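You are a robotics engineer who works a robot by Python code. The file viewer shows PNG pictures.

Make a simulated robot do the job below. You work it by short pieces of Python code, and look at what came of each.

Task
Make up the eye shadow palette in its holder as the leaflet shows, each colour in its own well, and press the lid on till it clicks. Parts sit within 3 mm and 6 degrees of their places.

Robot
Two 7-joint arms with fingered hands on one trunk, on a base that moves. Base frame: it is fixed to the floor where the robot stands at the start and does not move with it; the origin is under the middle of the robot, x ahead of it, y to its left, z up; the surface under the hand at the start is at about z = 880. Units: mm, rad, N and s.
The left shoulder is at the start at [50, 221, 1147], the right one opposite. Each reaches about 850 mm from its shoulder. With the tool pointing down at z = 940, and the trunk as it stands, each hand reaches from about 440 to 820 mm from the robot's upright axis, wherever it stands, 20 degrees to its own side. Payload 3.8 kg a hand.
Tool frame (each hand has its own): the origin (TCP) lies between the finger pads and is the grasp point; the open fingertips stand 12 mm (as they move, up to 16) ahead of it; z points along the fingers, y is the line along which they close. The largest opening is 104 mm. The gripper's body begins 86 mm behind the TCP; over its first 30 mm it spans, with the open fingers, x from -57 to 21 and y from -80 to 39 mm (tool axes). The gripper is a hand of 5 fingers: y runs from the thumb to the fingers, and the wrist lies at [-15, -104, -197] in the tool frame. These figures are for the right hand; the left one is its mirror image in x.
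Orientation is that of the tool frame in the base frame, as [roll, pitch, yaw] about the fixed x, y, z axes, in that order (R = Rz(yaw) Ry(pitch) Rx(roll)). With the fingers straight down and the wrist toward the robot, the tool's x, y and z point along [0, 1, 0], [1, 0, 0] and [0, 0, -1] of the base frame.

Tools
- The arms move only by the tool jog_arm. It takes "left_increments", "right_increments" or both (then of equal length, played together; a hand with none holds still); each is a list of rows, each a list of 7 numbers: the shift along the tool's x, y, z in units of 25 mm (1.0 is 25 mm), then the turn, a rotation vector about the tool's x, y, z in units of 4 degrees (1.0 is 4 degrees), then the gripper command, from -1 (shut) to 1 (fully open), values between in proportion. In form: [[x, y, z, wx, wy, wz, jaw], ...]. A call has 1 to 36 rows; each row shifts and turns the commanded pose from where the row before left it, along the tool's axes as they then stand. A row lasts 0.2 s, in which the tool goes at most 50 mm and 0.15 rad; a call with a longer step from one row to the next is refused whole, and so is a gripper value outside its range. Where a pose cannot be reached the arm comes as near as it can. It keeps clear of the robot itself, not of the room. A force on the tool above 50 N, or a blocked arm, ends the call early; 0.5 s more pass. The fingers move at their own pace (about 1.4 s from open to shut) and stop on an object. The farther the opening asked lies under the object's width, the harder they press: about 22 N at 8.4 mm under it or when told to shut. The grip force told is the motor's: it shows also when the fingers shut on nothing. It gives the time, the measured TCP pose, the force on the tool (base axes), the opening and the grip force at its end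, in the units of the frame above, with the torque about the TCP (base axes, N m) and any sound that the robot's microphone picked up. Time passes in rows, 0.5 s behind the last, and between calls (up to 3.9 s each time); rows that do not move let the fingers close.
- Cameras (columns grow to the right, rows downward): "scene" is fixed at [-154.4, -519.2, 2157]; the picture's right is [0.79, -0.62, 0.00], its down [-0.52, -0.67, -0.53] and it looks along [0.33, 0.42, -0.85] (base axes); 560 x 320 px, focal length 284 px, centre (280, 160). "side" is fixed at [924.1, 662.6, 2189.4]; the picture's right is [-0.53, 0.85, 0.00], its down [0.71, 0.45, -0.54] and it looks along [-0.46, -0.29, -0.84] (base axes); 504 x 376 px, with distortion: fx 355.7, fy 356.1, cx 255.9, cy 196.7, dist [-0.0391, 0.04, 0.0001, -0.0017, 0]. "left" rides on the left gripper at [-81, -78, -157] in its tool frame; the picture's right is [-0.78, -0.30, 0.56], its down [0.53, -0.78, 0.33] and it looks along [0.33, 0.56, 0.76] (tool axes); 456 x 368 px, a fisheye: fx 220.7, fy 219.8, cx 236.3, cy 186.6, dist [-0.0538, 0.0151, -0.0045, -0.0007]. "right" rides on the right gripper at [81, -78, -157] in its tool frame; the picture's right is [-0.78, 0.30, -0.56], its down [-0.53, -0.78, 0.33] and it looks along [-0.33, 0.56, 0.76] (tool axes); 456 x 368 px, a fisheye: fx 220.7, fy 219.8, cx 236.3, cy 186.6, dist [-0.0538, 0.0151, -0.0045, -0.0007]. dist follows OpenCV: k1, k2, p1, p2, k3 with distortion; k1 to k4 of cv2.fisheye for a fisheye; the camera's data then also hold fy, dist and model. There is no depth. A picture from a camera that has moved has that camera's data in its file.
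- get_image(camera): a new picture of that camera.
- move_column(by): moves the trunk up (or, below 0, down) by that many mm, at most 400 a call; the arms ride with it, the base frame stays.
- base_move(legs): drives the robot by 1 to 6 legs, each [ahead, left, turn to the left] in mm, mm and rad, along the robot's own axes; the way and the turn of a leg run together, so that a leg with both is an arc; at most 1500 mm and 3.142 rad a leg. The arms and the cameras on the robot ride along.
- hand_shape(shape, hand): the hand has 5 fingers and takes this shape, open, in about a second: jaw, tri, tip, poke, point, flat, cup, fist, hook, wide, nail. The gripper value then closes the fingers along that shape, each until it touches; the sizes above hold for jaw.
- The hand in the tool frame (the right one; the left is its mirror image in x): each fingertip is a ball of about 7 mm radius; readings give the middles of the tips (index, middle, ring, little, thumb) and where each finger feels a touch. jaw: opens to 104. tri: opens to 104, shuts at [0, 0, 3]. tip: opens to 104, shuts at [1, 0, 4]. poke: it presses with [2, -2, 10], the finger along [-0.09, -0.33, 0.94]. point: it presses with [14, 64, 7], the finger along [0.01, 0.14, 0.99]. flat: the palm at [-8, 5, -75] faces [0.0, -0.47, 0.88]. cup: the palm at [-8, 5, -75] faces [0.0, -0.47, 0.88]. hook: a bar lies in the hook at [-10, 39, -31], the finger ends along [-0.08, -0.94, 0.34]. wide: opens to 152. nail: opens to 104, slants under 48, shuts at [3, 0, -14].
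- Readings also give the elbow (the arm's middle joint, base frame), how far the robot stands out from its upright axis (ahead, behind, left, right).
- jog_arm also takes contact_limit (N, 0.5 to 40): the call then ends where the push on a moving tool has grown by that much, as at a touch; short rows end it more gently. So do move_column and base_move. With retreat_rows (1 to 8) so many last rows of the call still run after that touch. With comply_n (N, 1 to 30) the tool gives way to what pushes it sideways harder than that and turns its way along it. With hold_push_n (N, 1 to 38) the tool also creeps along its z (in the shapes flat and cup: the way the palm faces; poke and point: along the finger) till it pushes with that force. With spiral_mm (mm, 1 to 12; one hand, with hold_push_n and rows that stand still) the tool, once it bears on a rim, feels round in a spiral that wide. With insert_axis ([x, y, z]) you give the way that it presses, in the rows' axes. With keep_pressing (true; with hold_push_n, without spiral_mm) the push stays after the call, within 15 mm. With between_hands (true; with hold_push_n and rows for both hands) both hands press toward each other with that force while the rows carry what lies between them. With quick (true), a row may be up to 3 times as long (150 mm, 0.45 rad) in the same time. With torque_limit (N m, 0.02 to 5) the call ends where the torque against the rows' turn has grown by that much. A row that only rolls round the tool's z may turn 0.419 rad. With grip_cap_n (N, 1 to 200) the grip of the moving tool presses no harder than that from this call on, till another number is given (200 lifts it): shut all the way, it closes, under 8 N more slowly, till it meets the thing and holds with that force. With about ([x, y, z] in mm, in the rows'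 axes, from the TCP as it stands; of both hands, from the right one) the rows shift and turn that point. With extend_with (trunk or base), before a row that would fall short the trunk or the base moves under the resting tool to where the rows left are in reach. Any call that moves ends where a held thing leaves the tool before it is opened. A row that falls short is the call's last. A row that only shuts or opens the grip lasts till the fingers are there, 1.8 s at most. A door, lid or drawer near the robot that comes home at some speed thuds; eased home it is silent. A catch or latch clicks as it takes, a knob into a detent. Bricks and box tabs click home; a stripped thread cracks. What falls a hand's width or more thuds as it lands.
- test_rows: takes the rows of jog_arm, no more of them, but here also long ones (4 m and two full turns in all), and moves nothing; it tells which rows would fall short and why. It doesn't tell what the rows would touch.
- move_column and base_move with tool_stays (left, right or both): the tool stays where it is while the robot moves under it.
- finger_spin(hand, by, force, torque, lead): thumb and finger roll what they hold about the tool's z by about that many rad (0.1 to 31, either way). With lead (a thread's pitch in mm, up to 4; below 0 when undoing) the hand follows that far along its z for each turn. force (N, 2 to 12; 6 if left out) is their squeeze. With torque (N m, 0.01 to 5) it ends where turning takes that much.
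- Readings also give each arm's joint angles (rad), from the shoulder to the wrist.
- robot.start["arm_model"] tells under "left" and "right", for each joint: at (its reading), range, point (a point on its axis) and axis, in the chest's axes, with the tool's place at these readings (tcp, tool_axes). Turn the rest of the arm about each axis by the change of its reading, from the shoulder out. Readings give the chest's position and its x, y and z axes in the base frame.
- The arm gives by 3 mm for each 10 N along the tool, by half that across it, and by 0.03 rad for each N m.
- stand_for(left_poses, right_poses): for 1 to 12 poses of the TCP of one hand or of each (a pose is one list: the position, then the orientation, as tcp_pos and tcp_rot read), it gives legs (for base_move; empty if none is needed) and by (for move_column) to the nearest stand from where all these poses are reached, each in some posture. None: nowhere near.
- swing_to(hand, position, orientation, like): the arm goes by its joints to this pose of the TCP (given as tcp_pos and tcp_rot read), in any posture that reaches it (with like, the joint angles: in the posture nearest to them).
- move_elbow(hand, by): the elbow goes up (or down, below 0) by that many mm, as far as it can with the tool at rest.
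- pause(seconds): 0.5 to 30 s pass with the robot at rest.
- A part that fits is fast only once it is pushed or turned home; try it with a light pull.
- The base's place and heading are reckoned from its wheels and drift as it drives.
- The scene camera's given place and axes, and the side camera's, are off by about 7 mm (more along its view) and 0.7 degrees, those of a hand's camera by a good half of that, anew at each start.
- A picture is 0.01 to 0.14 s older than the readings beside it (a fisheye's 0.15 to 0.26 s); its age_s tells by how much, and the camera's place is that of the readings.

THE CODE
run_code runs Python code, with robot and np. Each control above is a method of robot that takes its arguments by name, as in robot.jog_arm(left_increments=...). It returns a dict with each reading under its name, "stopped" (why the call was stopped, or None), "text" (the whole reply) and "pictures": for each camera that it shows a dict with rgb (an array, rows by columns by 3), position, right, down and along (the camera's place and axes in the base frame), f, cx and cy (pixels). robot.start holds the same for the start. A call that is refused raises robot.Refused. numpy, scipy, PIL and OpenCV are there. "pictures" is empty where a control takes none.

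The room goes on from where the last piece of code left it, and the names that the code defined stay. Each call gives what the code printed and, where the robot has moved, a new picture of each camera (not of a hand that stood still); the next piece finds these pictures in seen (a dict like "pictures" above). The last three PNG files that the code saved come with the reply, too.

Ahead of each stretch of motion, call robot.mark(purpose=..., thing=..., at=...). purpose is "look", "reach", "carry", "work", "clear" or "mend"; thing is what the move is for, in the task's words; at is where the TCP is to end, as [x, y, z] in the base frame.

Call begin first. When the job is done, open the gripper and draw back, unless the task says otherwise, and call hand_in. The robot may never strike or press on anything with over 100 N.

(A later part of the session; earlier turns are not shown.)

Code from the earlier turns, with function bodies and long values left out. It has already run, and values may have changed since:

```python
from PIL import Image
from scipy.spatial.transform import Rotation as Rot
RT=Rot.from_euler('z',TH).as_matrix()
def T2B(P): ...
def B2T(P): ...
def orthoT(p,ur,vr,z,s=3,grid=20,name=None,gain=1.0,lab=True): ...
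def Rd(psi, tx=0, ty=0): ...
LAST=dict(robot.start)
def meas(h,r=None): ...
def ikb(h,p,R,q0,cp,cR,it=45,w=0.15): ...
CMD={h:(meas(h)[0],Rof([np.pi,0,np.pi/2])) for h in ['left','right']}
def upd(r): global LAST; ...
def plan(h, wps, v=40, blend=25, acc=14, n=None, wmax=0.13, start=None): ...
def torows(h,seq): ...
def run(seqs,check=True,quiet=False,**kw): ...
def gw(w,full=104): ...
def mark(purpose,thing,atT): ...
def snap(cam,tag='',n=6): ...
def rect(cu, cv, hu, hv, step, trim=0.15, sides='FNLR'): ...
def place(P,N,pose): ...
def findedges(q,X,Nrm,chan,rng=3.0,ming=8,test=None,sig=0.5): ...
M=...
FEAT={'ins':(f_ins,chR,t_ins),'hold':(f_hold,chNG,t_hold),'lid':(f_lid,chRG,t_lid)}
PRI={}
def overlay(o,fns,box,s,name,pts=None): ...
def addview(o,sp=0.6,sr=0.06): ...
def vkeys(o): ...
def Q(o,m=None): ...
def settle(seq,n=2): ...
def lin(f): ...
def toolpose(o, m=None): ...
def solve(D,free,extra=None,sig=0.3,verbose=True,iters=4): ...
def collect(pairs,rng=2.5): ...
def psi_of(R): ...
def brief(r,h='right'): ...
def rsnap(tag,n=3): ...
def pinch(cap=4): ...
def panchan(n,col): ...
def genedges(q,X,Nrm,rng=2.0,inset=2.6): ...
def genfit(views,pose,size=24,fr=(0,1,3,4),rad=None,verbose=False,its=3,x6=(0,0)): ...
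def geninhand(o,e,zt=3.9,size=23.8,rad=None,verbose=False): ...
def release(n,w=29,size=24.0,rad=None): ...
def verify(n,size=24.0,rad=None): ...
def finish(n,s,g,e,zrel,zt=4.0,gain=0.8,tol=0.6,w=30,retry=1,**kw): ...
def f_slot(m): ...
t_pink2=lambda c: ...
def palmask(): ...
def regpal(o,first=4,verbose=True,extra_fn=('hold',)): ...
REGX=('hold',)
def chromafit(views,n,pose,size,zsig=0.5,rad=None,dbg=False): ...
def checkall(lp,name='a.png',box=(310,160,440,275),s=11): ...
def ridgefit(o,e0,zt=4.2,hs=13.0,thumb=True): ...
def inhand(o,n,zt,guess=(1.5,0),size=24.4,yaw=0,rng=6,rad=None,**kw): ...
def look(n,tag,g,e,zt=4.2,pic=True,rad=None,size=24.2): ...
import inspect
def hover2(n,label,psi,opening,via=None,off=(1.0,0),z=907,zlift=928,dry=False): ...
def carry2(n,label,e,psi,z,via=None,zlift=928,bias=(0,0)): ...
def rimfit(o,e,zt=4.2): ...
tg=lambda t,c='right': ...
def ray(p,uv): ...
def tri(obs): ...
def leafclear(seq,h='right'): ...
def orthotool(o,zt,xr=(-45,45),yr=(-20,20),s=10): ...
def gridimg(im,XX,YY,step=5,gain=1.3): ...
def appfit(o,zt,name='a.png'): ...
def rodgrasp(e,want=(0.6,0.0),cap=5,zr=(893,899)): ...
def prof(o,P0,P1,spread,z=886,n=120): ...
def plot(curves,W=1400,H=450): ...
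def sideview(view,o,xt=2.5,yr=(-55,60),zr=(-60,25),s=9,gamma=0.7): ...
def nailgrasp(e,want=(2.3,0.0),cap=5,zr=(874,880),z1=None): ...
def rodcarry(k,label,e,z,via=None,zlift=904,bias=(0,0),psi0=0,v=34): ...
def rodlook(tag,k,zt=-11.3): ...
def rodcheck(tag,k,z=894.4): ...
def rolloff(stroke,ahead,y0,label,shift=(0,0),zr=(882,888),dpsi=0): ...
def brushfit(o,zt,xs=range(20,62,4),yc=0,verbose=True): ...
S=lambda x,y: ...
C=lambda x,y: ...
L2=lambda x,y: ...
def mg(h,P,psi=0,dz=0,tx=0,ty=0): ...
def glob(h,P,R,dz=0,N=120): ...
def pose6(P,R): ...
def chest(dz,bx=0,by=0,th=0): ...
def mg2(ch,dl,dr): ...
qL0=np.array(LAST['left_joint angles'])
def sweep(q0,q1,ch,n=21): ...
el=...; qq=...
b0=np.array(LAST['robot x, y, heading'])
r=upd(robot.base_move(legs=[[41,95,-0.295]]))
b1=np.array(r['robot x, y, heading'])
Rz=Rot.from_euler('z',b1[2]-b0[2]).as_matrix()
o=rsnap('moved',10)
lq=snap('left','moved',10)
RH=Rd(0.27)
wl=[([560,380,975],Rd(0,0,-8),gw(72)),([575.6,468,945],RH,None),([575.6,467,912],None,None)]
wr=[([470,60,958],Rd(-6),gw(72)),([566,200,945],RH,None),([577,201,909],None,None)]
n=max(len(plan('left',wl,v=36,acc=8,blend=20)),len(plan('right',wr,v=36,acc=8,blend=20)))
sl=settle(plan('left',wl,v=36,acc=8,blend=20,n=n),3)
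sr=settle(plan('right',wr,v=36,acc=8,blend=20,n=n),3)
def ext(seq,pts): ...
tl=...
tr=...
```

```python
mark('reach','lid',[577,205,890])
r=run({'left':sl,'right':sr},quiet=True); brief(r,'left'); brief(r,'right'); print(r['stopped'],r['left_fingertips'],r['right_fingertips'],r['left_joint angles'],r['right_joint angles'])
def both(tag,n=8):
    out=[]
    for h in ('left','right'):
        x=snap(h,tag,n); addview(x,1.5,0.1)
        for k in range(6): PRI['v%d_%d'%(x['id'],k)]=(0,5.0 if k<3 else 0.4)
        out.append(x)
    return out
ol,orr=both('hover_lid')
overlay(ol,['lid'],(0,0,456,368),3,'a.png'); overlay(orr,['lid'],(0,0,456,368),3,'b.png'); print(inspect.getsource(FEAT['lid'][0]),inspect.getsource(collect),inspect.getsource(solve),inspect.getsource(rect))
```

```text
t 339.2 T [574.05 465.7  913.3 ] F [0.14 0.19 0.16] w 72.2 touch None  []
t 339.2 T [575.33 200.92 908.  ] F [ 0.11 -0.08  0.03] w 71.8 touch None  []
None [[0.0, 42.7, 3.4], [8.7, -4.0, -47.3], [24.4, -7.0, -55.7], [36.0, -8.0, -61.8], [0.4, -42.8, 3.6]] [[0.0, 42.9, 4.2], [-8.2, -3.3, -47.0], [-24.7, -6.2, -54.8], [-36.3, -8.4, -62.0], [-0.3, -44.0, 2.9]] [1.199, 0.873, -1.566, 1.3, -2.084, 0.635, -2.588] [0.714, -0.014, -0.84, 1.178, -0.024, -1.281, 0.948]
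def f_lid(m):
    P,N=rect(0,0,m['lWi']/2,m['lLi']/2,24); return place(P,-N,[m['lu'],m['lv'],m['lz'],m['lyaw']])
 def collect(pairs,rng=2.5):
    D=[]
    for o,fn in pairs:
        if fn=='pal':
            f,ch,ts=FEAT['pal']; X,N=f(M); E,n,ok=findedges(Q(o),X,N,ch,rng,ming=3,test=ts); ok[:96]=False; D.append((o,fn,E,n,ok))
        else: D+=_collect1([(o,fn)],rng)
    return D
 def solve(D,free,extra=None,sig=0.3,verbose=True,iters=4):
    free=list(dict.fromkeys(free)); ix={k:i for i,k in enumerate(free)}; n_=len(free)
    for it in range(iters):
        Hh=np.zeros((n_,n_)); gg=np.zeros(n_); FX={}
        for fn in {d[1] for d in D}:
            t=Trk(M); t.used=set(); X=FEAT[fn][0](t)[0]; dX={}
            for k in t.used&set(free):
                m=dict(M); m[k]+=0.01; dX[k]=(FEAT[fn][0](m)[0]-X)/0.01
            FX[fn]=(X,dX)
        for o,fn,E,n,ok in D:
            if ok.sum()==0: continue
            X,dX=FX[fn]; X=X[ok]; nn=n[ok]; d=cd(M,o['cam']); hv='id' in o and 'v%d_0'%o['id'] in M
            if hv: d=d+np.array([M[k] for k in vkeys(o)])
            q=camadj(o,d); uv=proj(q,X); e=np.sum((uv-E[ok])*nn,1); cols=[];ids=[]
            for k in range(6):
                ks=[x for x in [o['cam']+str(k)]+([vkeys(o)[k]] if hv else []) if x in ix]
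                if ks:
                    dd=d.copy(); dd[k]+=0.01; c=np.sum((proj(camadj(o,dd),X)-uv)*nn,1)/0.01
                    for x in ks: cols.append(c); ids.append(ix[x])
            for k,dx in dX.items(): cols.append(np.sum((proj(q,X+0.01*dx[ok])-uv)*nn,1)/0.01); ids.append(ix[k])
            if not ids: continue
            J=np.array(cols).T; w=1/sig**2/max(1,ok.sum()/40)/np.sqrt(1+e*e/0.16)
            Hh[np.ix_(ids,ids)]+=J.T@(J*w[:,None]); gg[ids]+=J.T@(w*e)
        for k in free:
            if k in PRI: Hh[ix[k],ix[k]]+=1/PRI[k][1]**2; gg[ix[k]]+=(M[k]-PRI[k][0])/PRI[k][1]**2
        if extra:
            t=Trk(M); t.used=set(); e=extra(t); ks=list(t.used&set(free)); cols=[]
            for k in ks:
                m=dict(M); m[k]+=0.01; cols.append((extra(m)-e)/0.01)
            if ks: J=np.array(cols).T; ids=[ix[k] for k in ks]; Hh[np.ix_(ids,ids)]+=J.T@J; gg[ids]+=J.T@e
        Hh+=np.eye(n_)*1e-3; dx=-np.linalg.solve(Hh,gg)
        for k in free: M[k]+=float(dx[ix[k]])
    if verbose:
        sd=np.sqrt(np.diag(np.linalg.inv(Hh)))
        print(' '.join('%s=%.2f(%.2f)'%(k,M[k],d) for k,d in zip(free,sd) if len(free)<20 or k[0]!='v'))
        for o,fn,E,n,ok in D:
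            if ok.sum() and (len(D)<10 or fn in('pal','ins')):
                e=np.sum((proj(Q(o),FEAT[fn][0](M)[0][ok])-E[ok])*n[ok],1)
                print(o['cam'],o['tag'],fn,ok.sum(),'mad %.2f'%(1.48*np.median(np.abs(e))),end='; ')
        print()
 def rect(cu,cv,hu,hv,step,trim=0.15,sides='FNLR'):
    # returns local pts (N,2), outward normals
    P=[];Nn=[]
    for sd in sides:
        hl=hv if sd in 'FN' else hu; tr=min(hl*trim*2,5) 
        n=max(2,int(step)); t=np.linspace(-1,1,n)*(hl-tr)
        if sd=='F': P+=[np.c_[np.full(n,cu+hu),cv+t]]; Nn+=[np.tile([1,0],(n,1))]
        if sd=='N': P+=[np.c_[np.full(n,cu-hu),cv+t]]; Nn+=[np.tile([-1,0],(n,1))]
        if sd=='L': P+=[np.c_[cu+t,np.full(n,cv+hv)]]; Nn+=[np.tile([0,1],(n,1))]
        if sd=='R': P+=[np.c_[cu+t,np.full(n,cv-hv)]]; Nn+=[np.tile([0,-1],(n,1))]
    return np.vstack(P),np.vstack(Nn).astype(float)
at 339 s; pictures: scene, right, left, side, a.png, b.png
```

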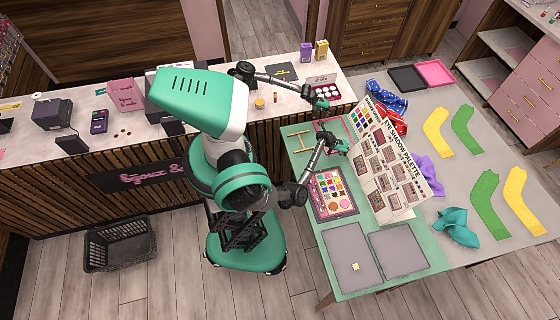

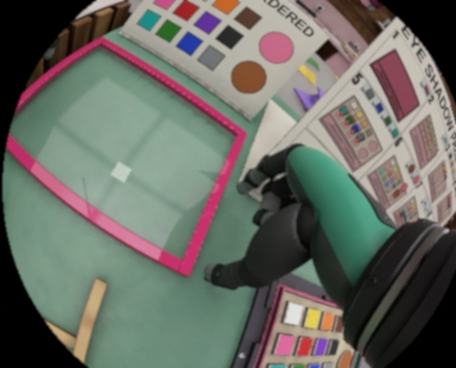

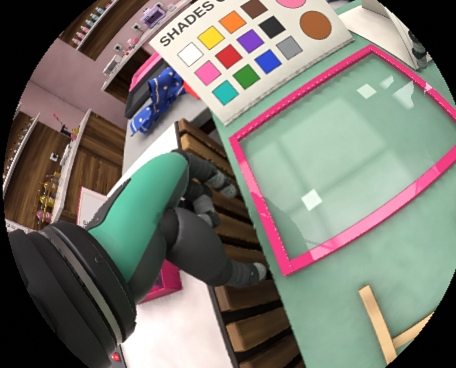

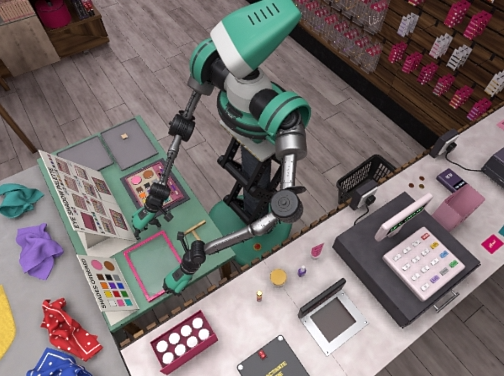

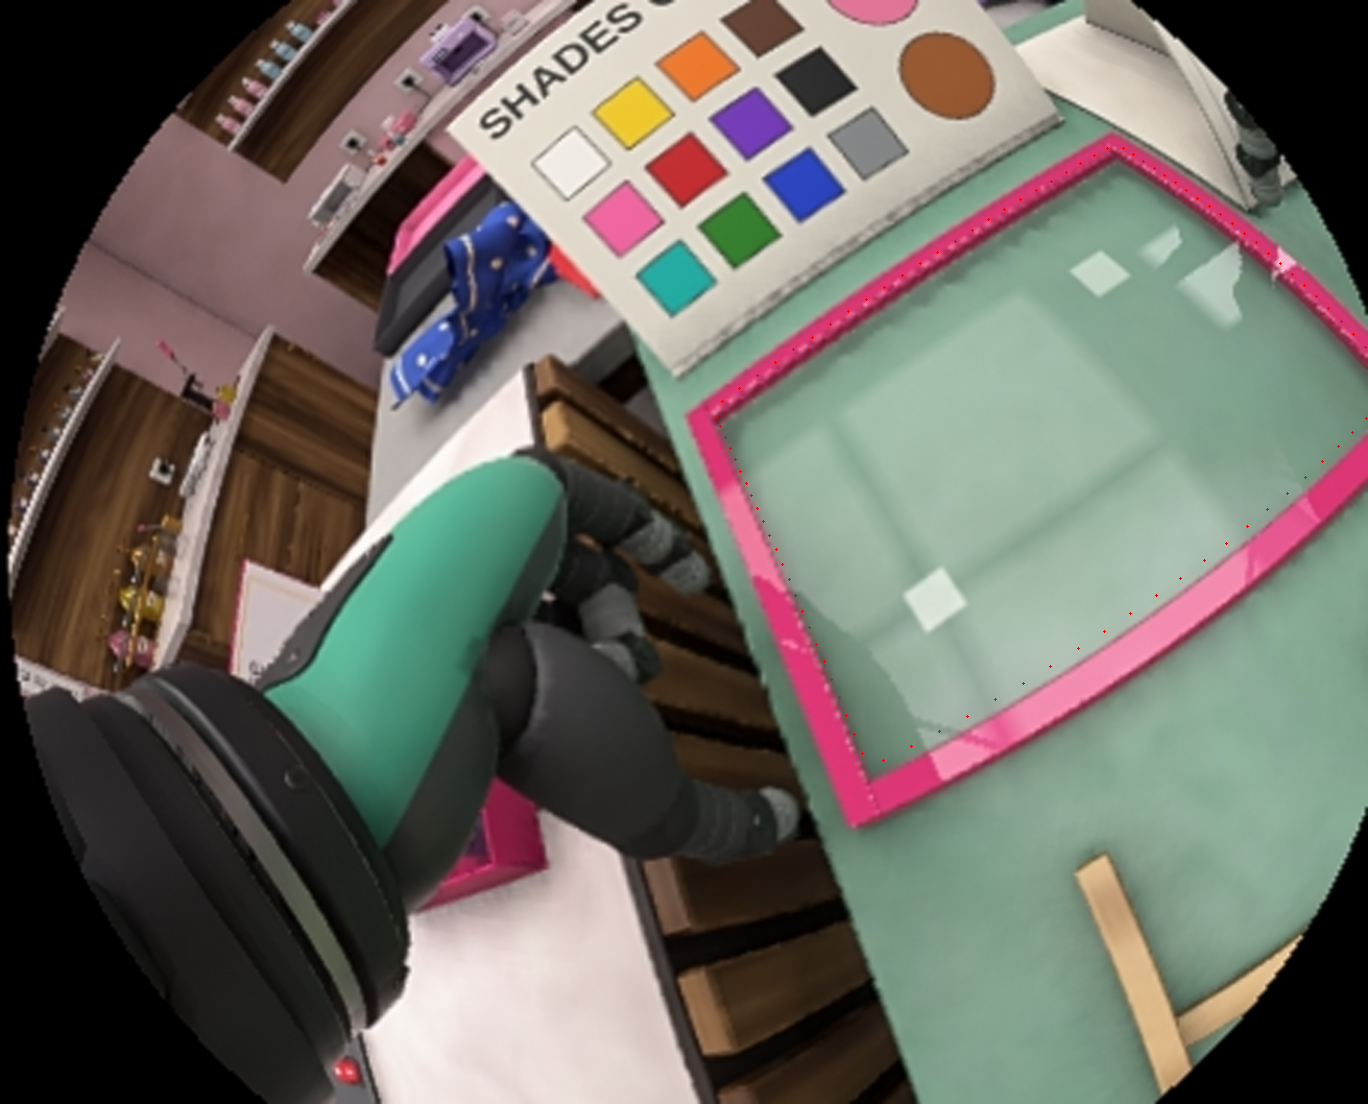

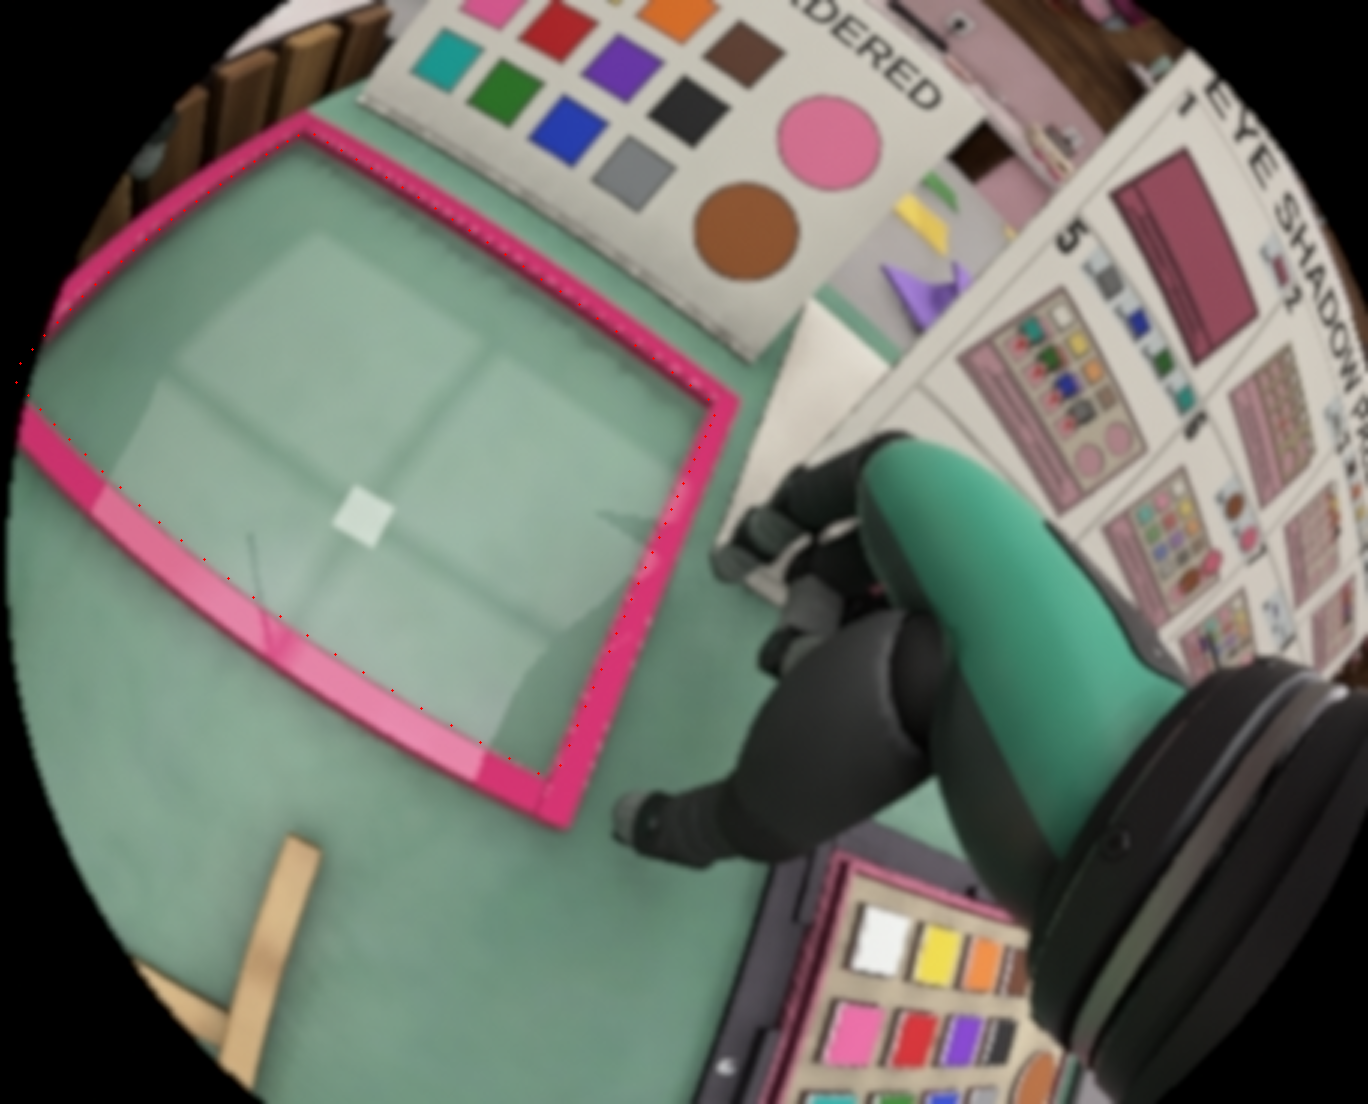

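```python
print(FEAT['lid'][1:],FEAT['hold'][1:])
M.update(lW=175.0,lL=236.0,lfr=11.0,lh=12.5)
def f_lido(m):
    P,N=rect(0,0,m['lW']/2,m['lL']/2,30,sides='FLR'); X1,N1=place(P,N,[m['lu'],m['lv'],m['lz'],m['lyaw']])
    P,N=rect(0,0,m['lW']/2,m['lL']/2,30,sides='N'); X2,N2=place(P,N,[m['lu'],m['lv'],m['lz']-m['lh'],m['lyaw']])
    P,N=rect(0,0,m['lW']/2-m['lfr'],m['lL']/2-m['lfr'],30,sides='N'); X3,N3=place(P,-N,[m['lu'],m['lv'],m['lz'],m['lyaw']])
    return np.vstack([X1,X2,X3]),np.vstack([N1,N2,N3])
pinkch=lambda f:(lin(f)[...,0]-lin(f)[...,1])*255
FEAT['lido']=(f_lido,pinkch,lambda ci,co:(ci[:,0]>ci[:,1]+35)&(co[:,0]<co[:,1]+25))
def liddata(views,rng):
    D=[]
    for x in views:
        X,N=f_lido(M); E,n,ok=findedges(Q(x),X,N,pinkch,rng,ming=6,test=FEAT['lido'][2]); D.append((x,'lido',E,n,ok))
    return D
for x in (ol,orr):
    for k in range(6): PRI['v%d_%d'%(x['id'],k)]=(0,5.0 if k<3 else 0.3)
PRI.update(lW=(175,3),lL=(236,3),lfr=(11,1),lh=(12.5,2))
for rng in (9,5,3,2):
    D=liddata([ol,orr],rng); solve(D,vkeys(ol)+vkeys(orr)+(['lW','lL','lfr','lh'] if rng<6 else []),verbose=rng==2,sig=0.2)
for x in (ol,orr):
    p,R=toolpose(x); print(x['cam'],B2T(p),'psi %.2f'%psi_of(R),'z axis',B2T(R[:,2])*100,'cmd',B2T(CMD[x['cam']][0]))
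Image.fromarray(np.hstack([orthoT(Q(x),(505,715),(195,470),892.5,s=3.4,grid=20) for x in (ol,orr)])).save('c.png')
overlay(ol,['lido'],(215,30,456,290),5,'a.png'); overlay(orr,['lido'],(0,25,260,290),5,'b.png');
```

```text
(<function <lambda> at 0x7f26577cbc40>, <function <lambda> at 0x7f26577cbe20>) (<function <lambda> at 0x7f26577cbba0>, <function <lambda> at 0x7f26577cbd80>)
v233_0=-0.05(1.01) v233_1=-2.89(0.84) v233_2=0.54(1.60) v233_3=0.25(0.14) v233_4=0.19(0.11) v233_5=0.11(0.07) v234_0=0.83(0.96) v234_1=1.76(0.96) v234_2=1.26(1.60) v234_3=0.03(0.18) v234_4=0.04(0.10) v234_5=0.21(0.07) lW=177.19(1.56) lL=235.13(2.03) lfr=10.18(0.38) lh=12.23(1.93)
left hover_lid lido 108 mad 0.12; right hover_lid lido 86 mad 0.07; 
left [576.35 463.91 911.6 ] psi 0.00 z axis [  -0.17   -0.25 -100.  ] cmd [575.6 467.  912. ]
right [575.62 197.44 906.1 ] psi -0.35 z axis [   0.44   -0.1  -100.  ] cmd [577. 201. 909.]
at 339 s; pictures: c.png, a.png, b.png
```

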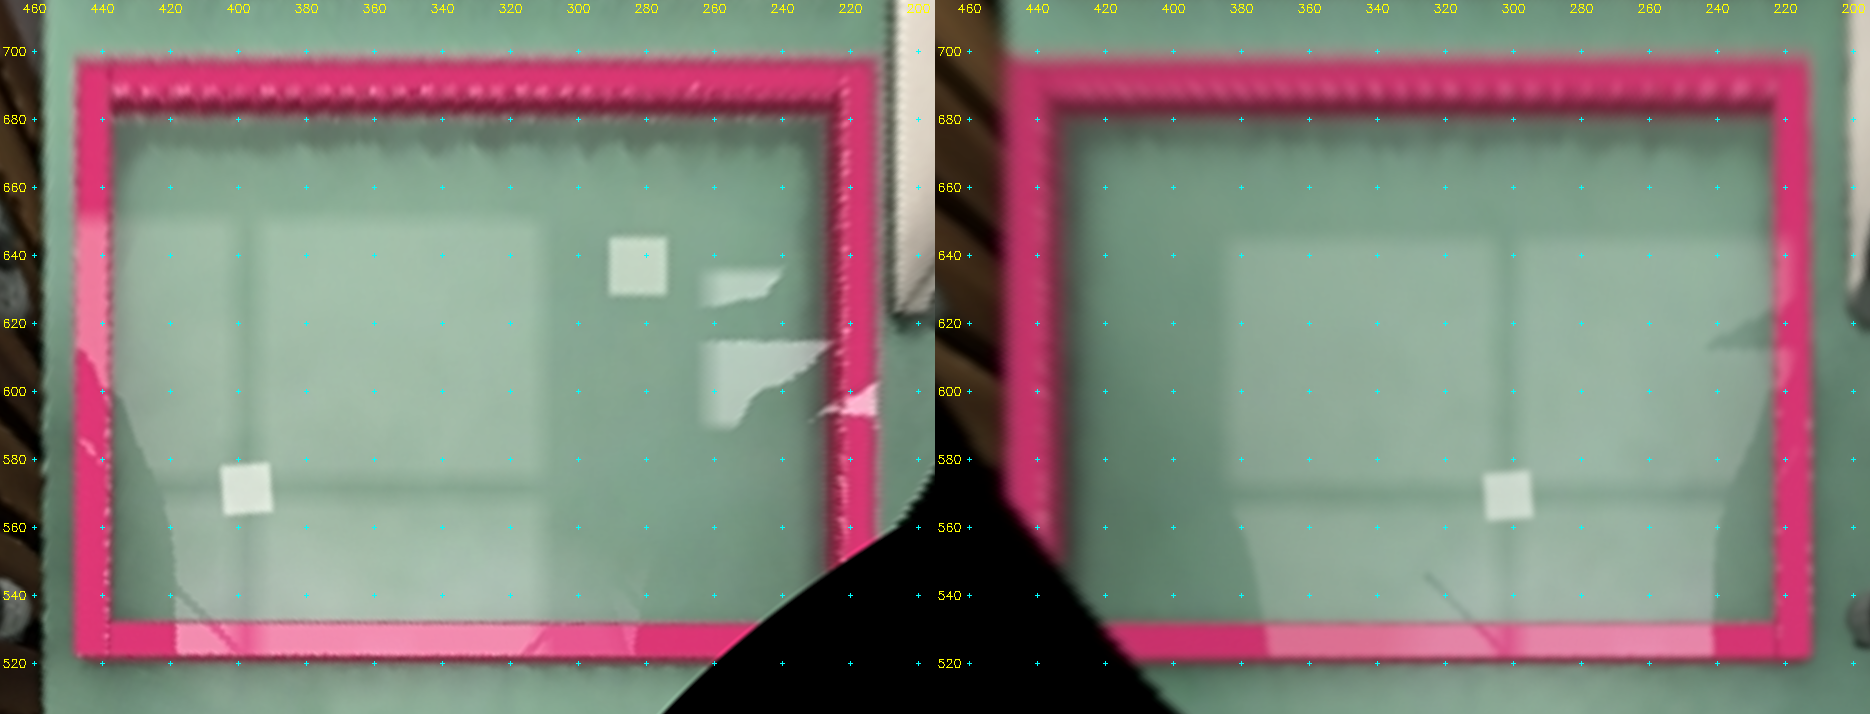

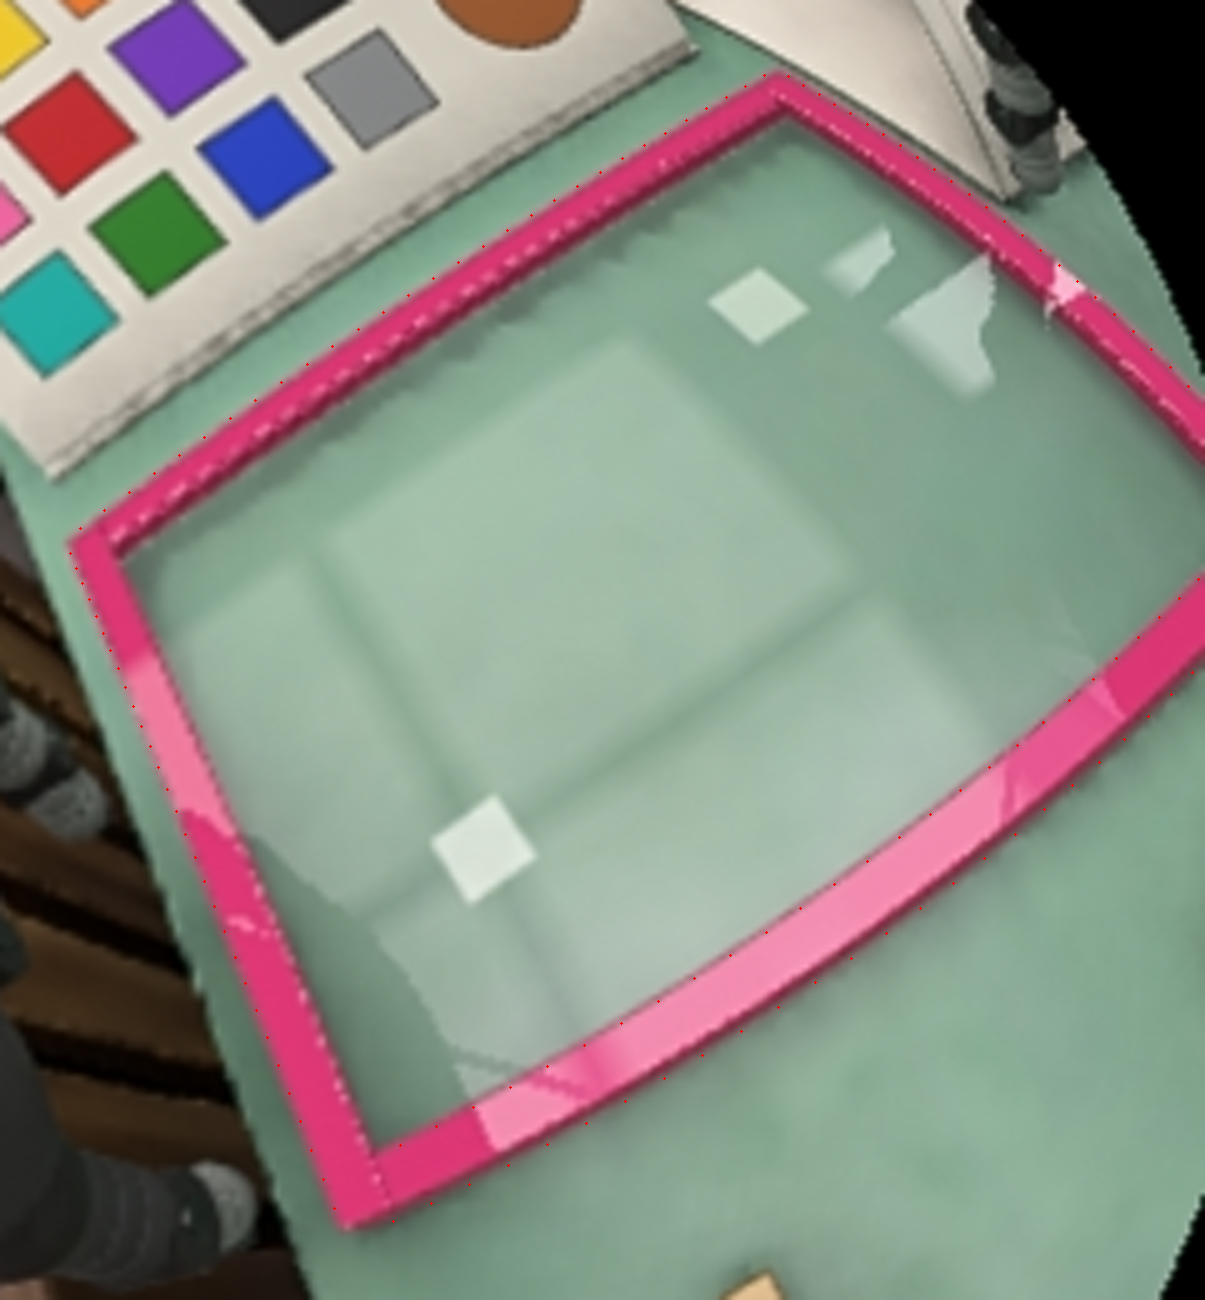

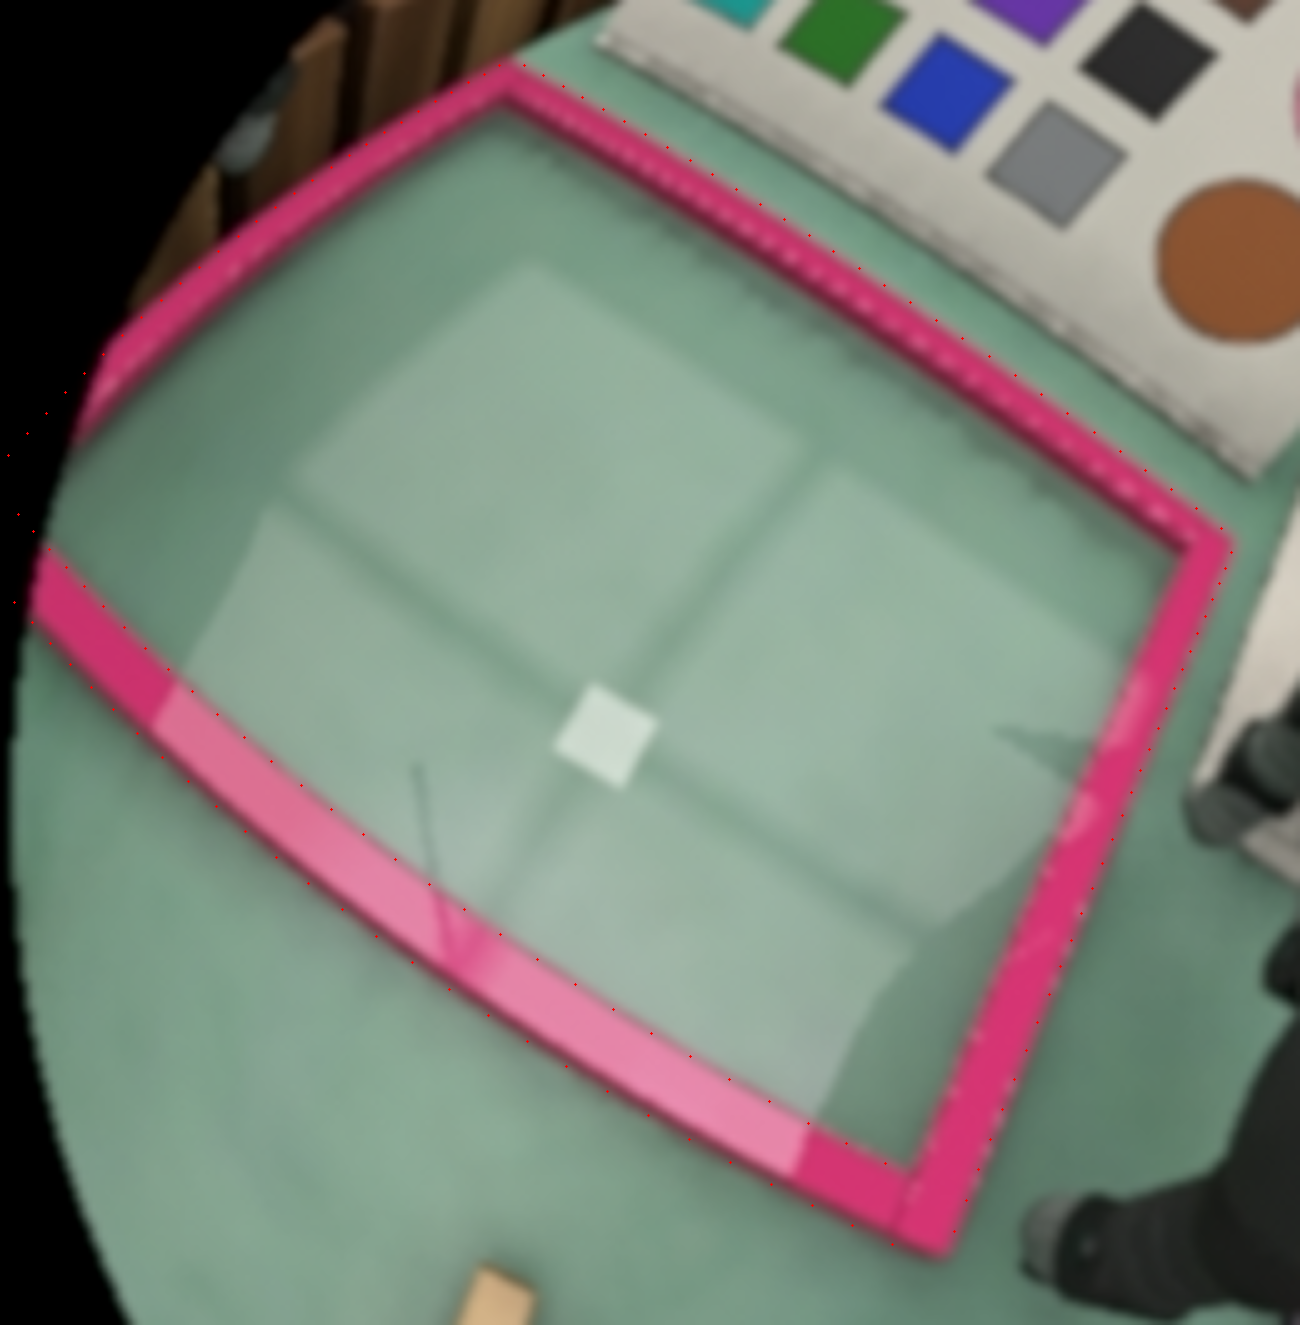

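```python
import inspect
from PIL import Image
ims=[robot.get_image(camera=c) for c in ('left','right','side')]
def rgbof(r,c):
    return r['pictures'][c]['rgb'] if 'pictures' in r else r['rgb']
a=np.hstack([rgbof(ims[0],'left'),rgbof(ims[1],'right')])
Image.fromarray(a).resize((a.shape[1]*2,a.shape[0]*2),Image.LANCZOS).save('hands.png')
s=rgbof(ims[2],'side'); Image.fromarray(s).resize((s.shape[1]*3,s.shape[0]*3),Image.LANCZOS).save('side3.png')
print(LAST['text'][:2500])
```

```text
time: 339.2
left_tcp_pos: [713.5, 193.2, 913.3]
left_tcp_rot: [-3.14, 0.001, 1.16]
left_ft_force: [-0.6, -0.4, -0.4]
left_mean force: [0.21, 0.12, 0.16]
left_moment: [0.02, -0.02, 0.01]
left_gripper_width: 72.2
left_grip_force: 0.0
left_shape: tip
left_fingertips: [[0.0, 42.7, 3.4], [8.7, -4.0, -47.3], [24.4, -7.0, -55.7], [36.0, -8.0, -61.8], [0.4, -42.8, 3.6]]
left_joint angles: [1.199, 0.873, -1.566, 1.3, -2.084, 0.635, -2.588]
left_elbow: [376.8, 438.6, 1227.4]
right_tcp_pos: [607.4, -49.4, 908.0]
right_tcp_rot: [3.14, 0.002, 1.155]
right_ft_force: [-0.9, 0.6, -0.1]
right_mean force: [0.07, -0.12, 0.03]
right_moment: [-0.02, -0.01, 0.0]
right_gripper_width: 71.8
right_grip_force: 0.0
right_shape: nail
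right_fingertips: [[0.0, 42.9, 4.2], [-8.2, -3.3, -47.0], [-24.7, -6.2, -54.8], [-36.3, -8.4, -62.0], [-0.3, -44.0, 2.9]]
right_joint angles: [0.714, -0.014, -0.84, 1.178, -0.024, -1.281, 0.948]
right_elbow: [207.0, -159.2, 1095.9]
left joints allow a turn about the tool's z of: [0.175, -1.745]
right joints allow a turn about the tool's z of: [0.698, -1.571]
trunk travel left (down, up): [-378.0, 79.0]
robot x, y, heading: [54.0, 89.4, -0.29]
stands out: [656.0, 361.0, 489.0, 353.0]
chest position: [32.0, 95.6, 1307.5]
chest axes: [[0.9575, -0.288, -0.0181], [0.2881, 0.9576, -0.0001], [0.0174, -0.0051, 0.9998]]
at 339 s; pictures: hands.png, side3.png
```

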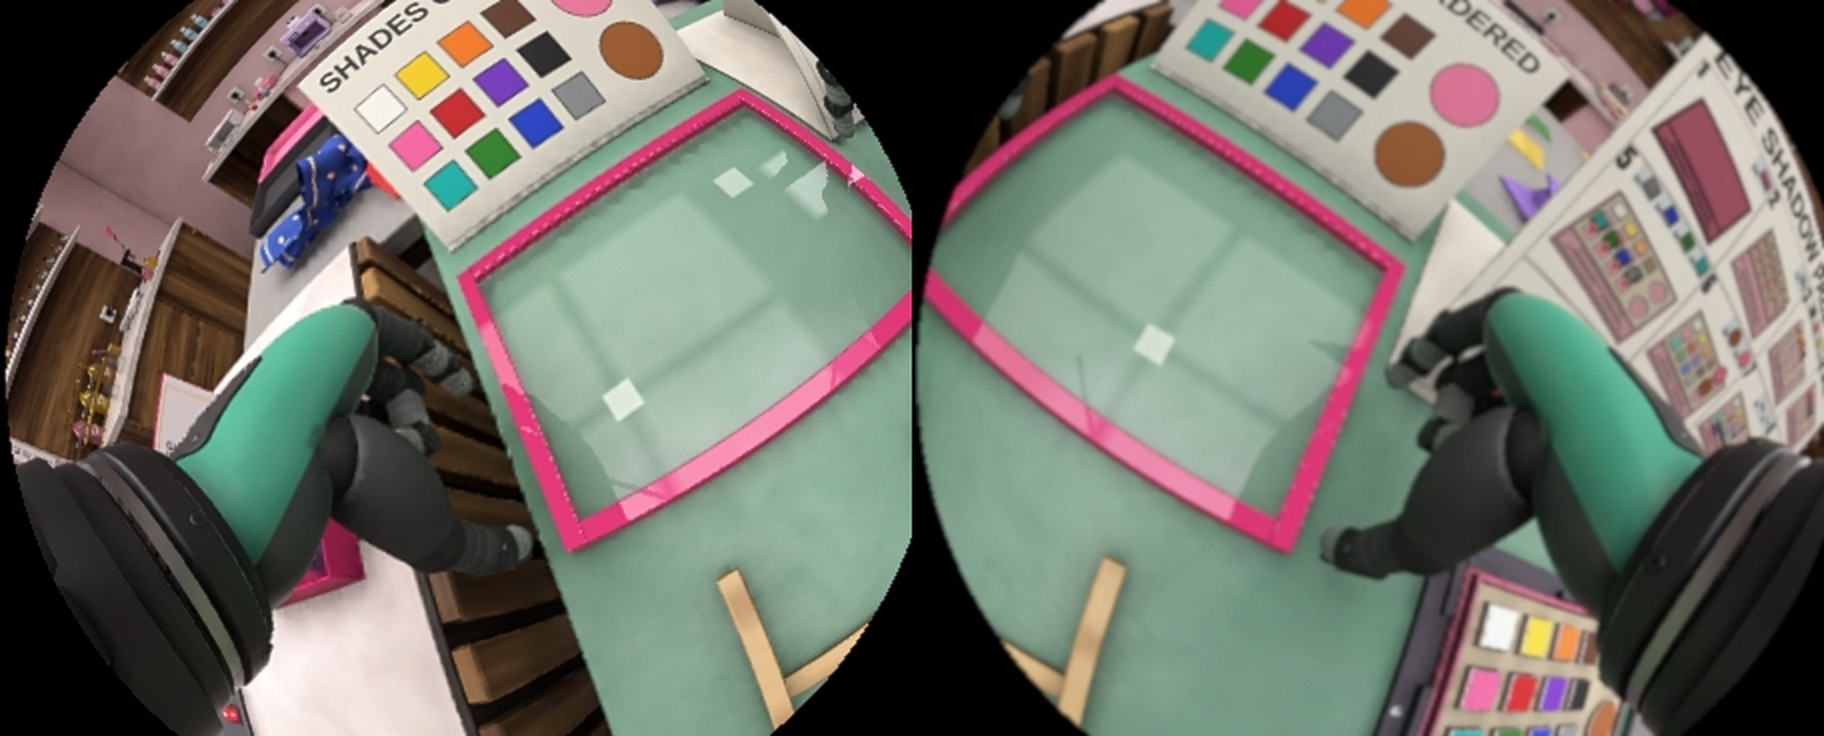

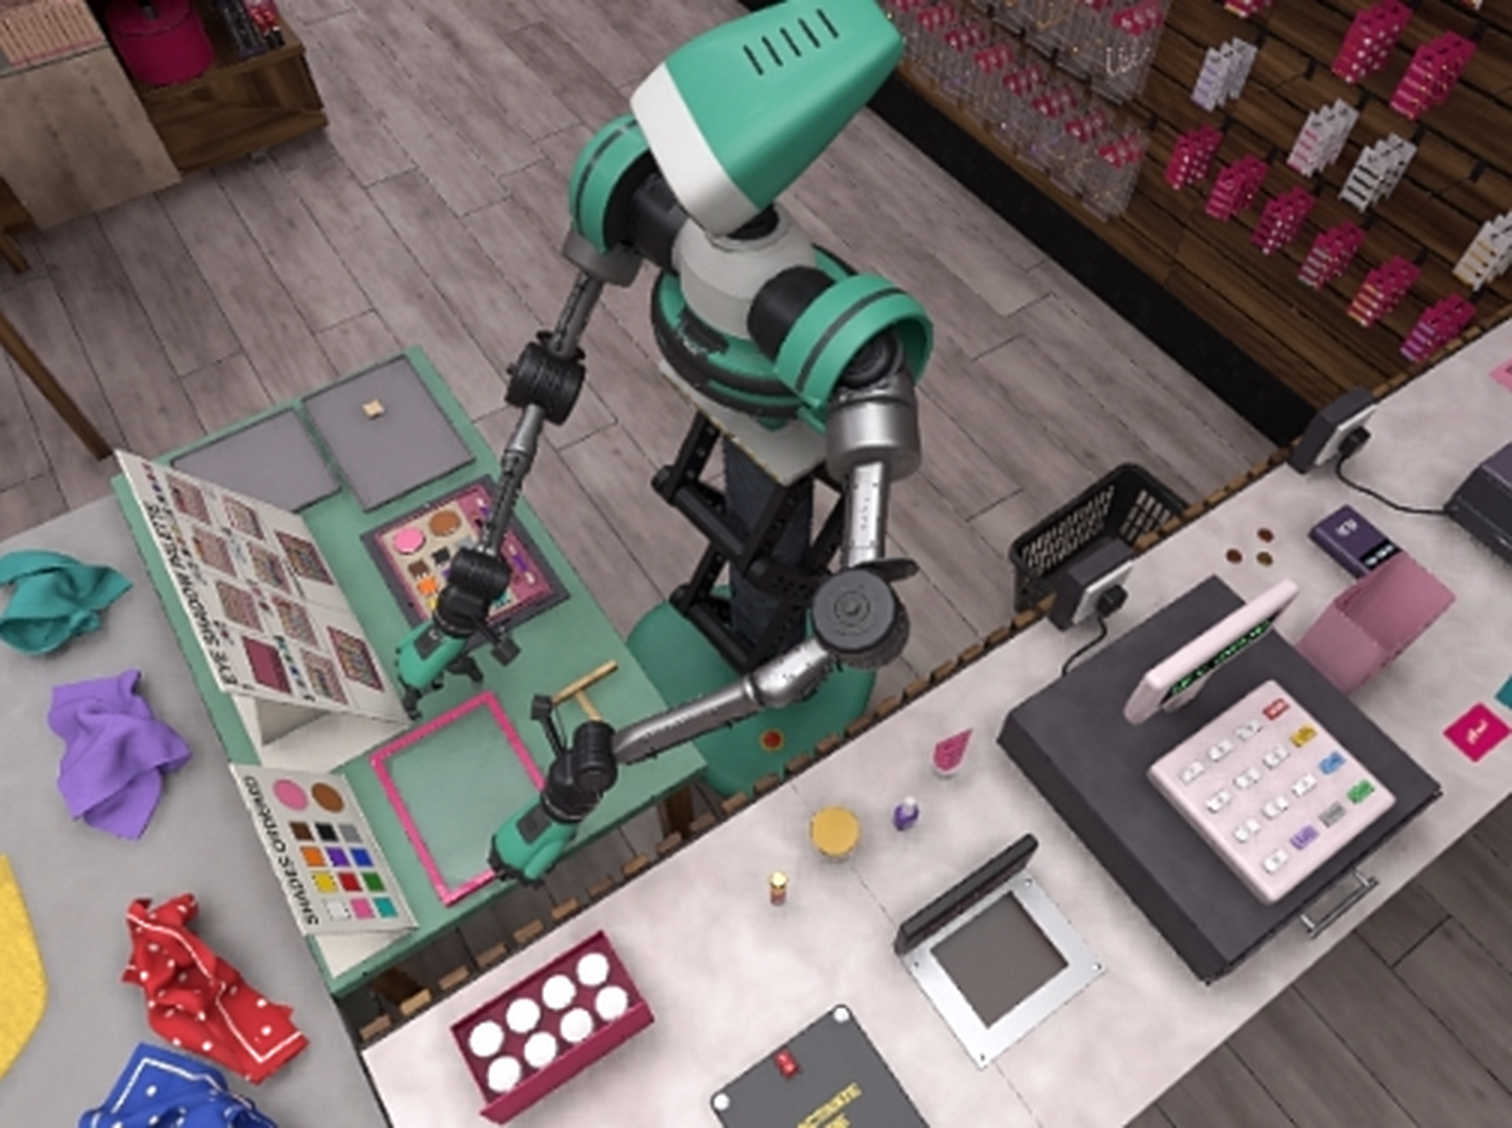

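```python
RH=Rd(0.27)
pl=np.array([575.3,460.0,893.6]); pr=np.array([577.0,207.6,896.0])
mark('reach','lid',pr)
sl=plan('left',[((575.4,461.5,903),RH,None),(pl,RH,None)],v=5,n=5,blend=5)
sr=plan('right',[((577,206.0,903),Rd(0.5),None),(pr,Rd(0.5),None)],v=5,n=5,blend=5)
r=run({'left':settle(sl,2),'right':settle(sr,2)},contact_limit=3.0)
ol,orr=both('lid_down')
for it,rng in enumerate([7,3,2]):
    D=liddata([ol,orr],rng)
    solve(D,vkeys(ol)+vkeys(orr),verbose=(it==2),sig=0.3,iters=3)
for o in (ol,orr):
    p,R=toolpose(o); print(o['cam'],B2T(p),psi_of(R),np.degrees((RT.T@R)[:2,2]))
a=np.hstack([overlay(ol,['lido'],(150,0,456,368),3,'a.png'),overlay(orr,['lido'],(0,0,306,368),3,'b.png')]); Image.fromarray(a).save('ab.png')
```

```text
t 340.8 stopped None
left T [572.9 458.6 893.4] psi 0.2 ztilt [-0.1 -0. ] err [-2.4 -1.4 -0.2] [-0.    0.09 -0.02] F [-0.5 -0.1  0.5] M [ 0.01  0.04 -0.02] w 72.2 gf 0.1
   tips [[0.0, 42.7, 3.4], [8.7, -4.0, -47.3], [24.4, -7.0, -55.7], [36.0, -8.0, -61.8], [0.4, -42.8, 3.6]] q [1.169, 0.841, -1.573, 1.271, -2.119, 0.606, -2.557]
right T [576.9 207.4 895.1] psi 0.4 ztilt [0.1 0.1] err [-0.1 -0.2 -0.9] [ 0.06 -0.09 -0.08] F [-0.5 -0.2 -0.1] M [ 0.01 -0.01 -0.01] w 71.8 gf 0.1
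   tips [[0.0, 42.9, 4.2], [-8.2, -3.3, -47.0], [-24.7, -6.2, -54.8], [-36.3, -8.4, -62.0], [-0.3, -44.0, 2.9]] q [0.756, -0.007, -0.922, 1.117, 0.028, -1.237, 1.002]
    left_mean force: [0.21, 0.2, -0.17] | right_mean force: [0.05, 0.13, -0.02] | right_touch: [-, -, -, -, [6.9, -43.7, 1.9]] | left joints allow a turn about the tool's z of: [0.175, -1.745] | right joints allow a turn about the tool's z of: [0.698, -1.571]
v235_0=1.53(0.38) v235_1=-3.41(0.64) v235_2=-0.07(0.49) v235_3=0.24(0.15) v235_4=0.31(0.10) v235_5=0.20(0.08) v236_0=-0.77(0.50) v236_1=1.11(0.97) v236_2=2.81(0.71) v236_3=-0.06(0.23) v236_4=0.03(0.13) v236_5=0.23(0.09)
left lid_down lido 99 mad 0.14; right lid_down lido 76 mad 0.07; 
left [575.24 457.13 893.8 ] 0.0466570882568095 [-0.2  -0.07]
right [576.61 204.47 893.77] 0.12914215649503955 [ 0.2  -0.12]
at 341 s; pictures: scene, right, left, side, a.png, b.png, ab.png
```

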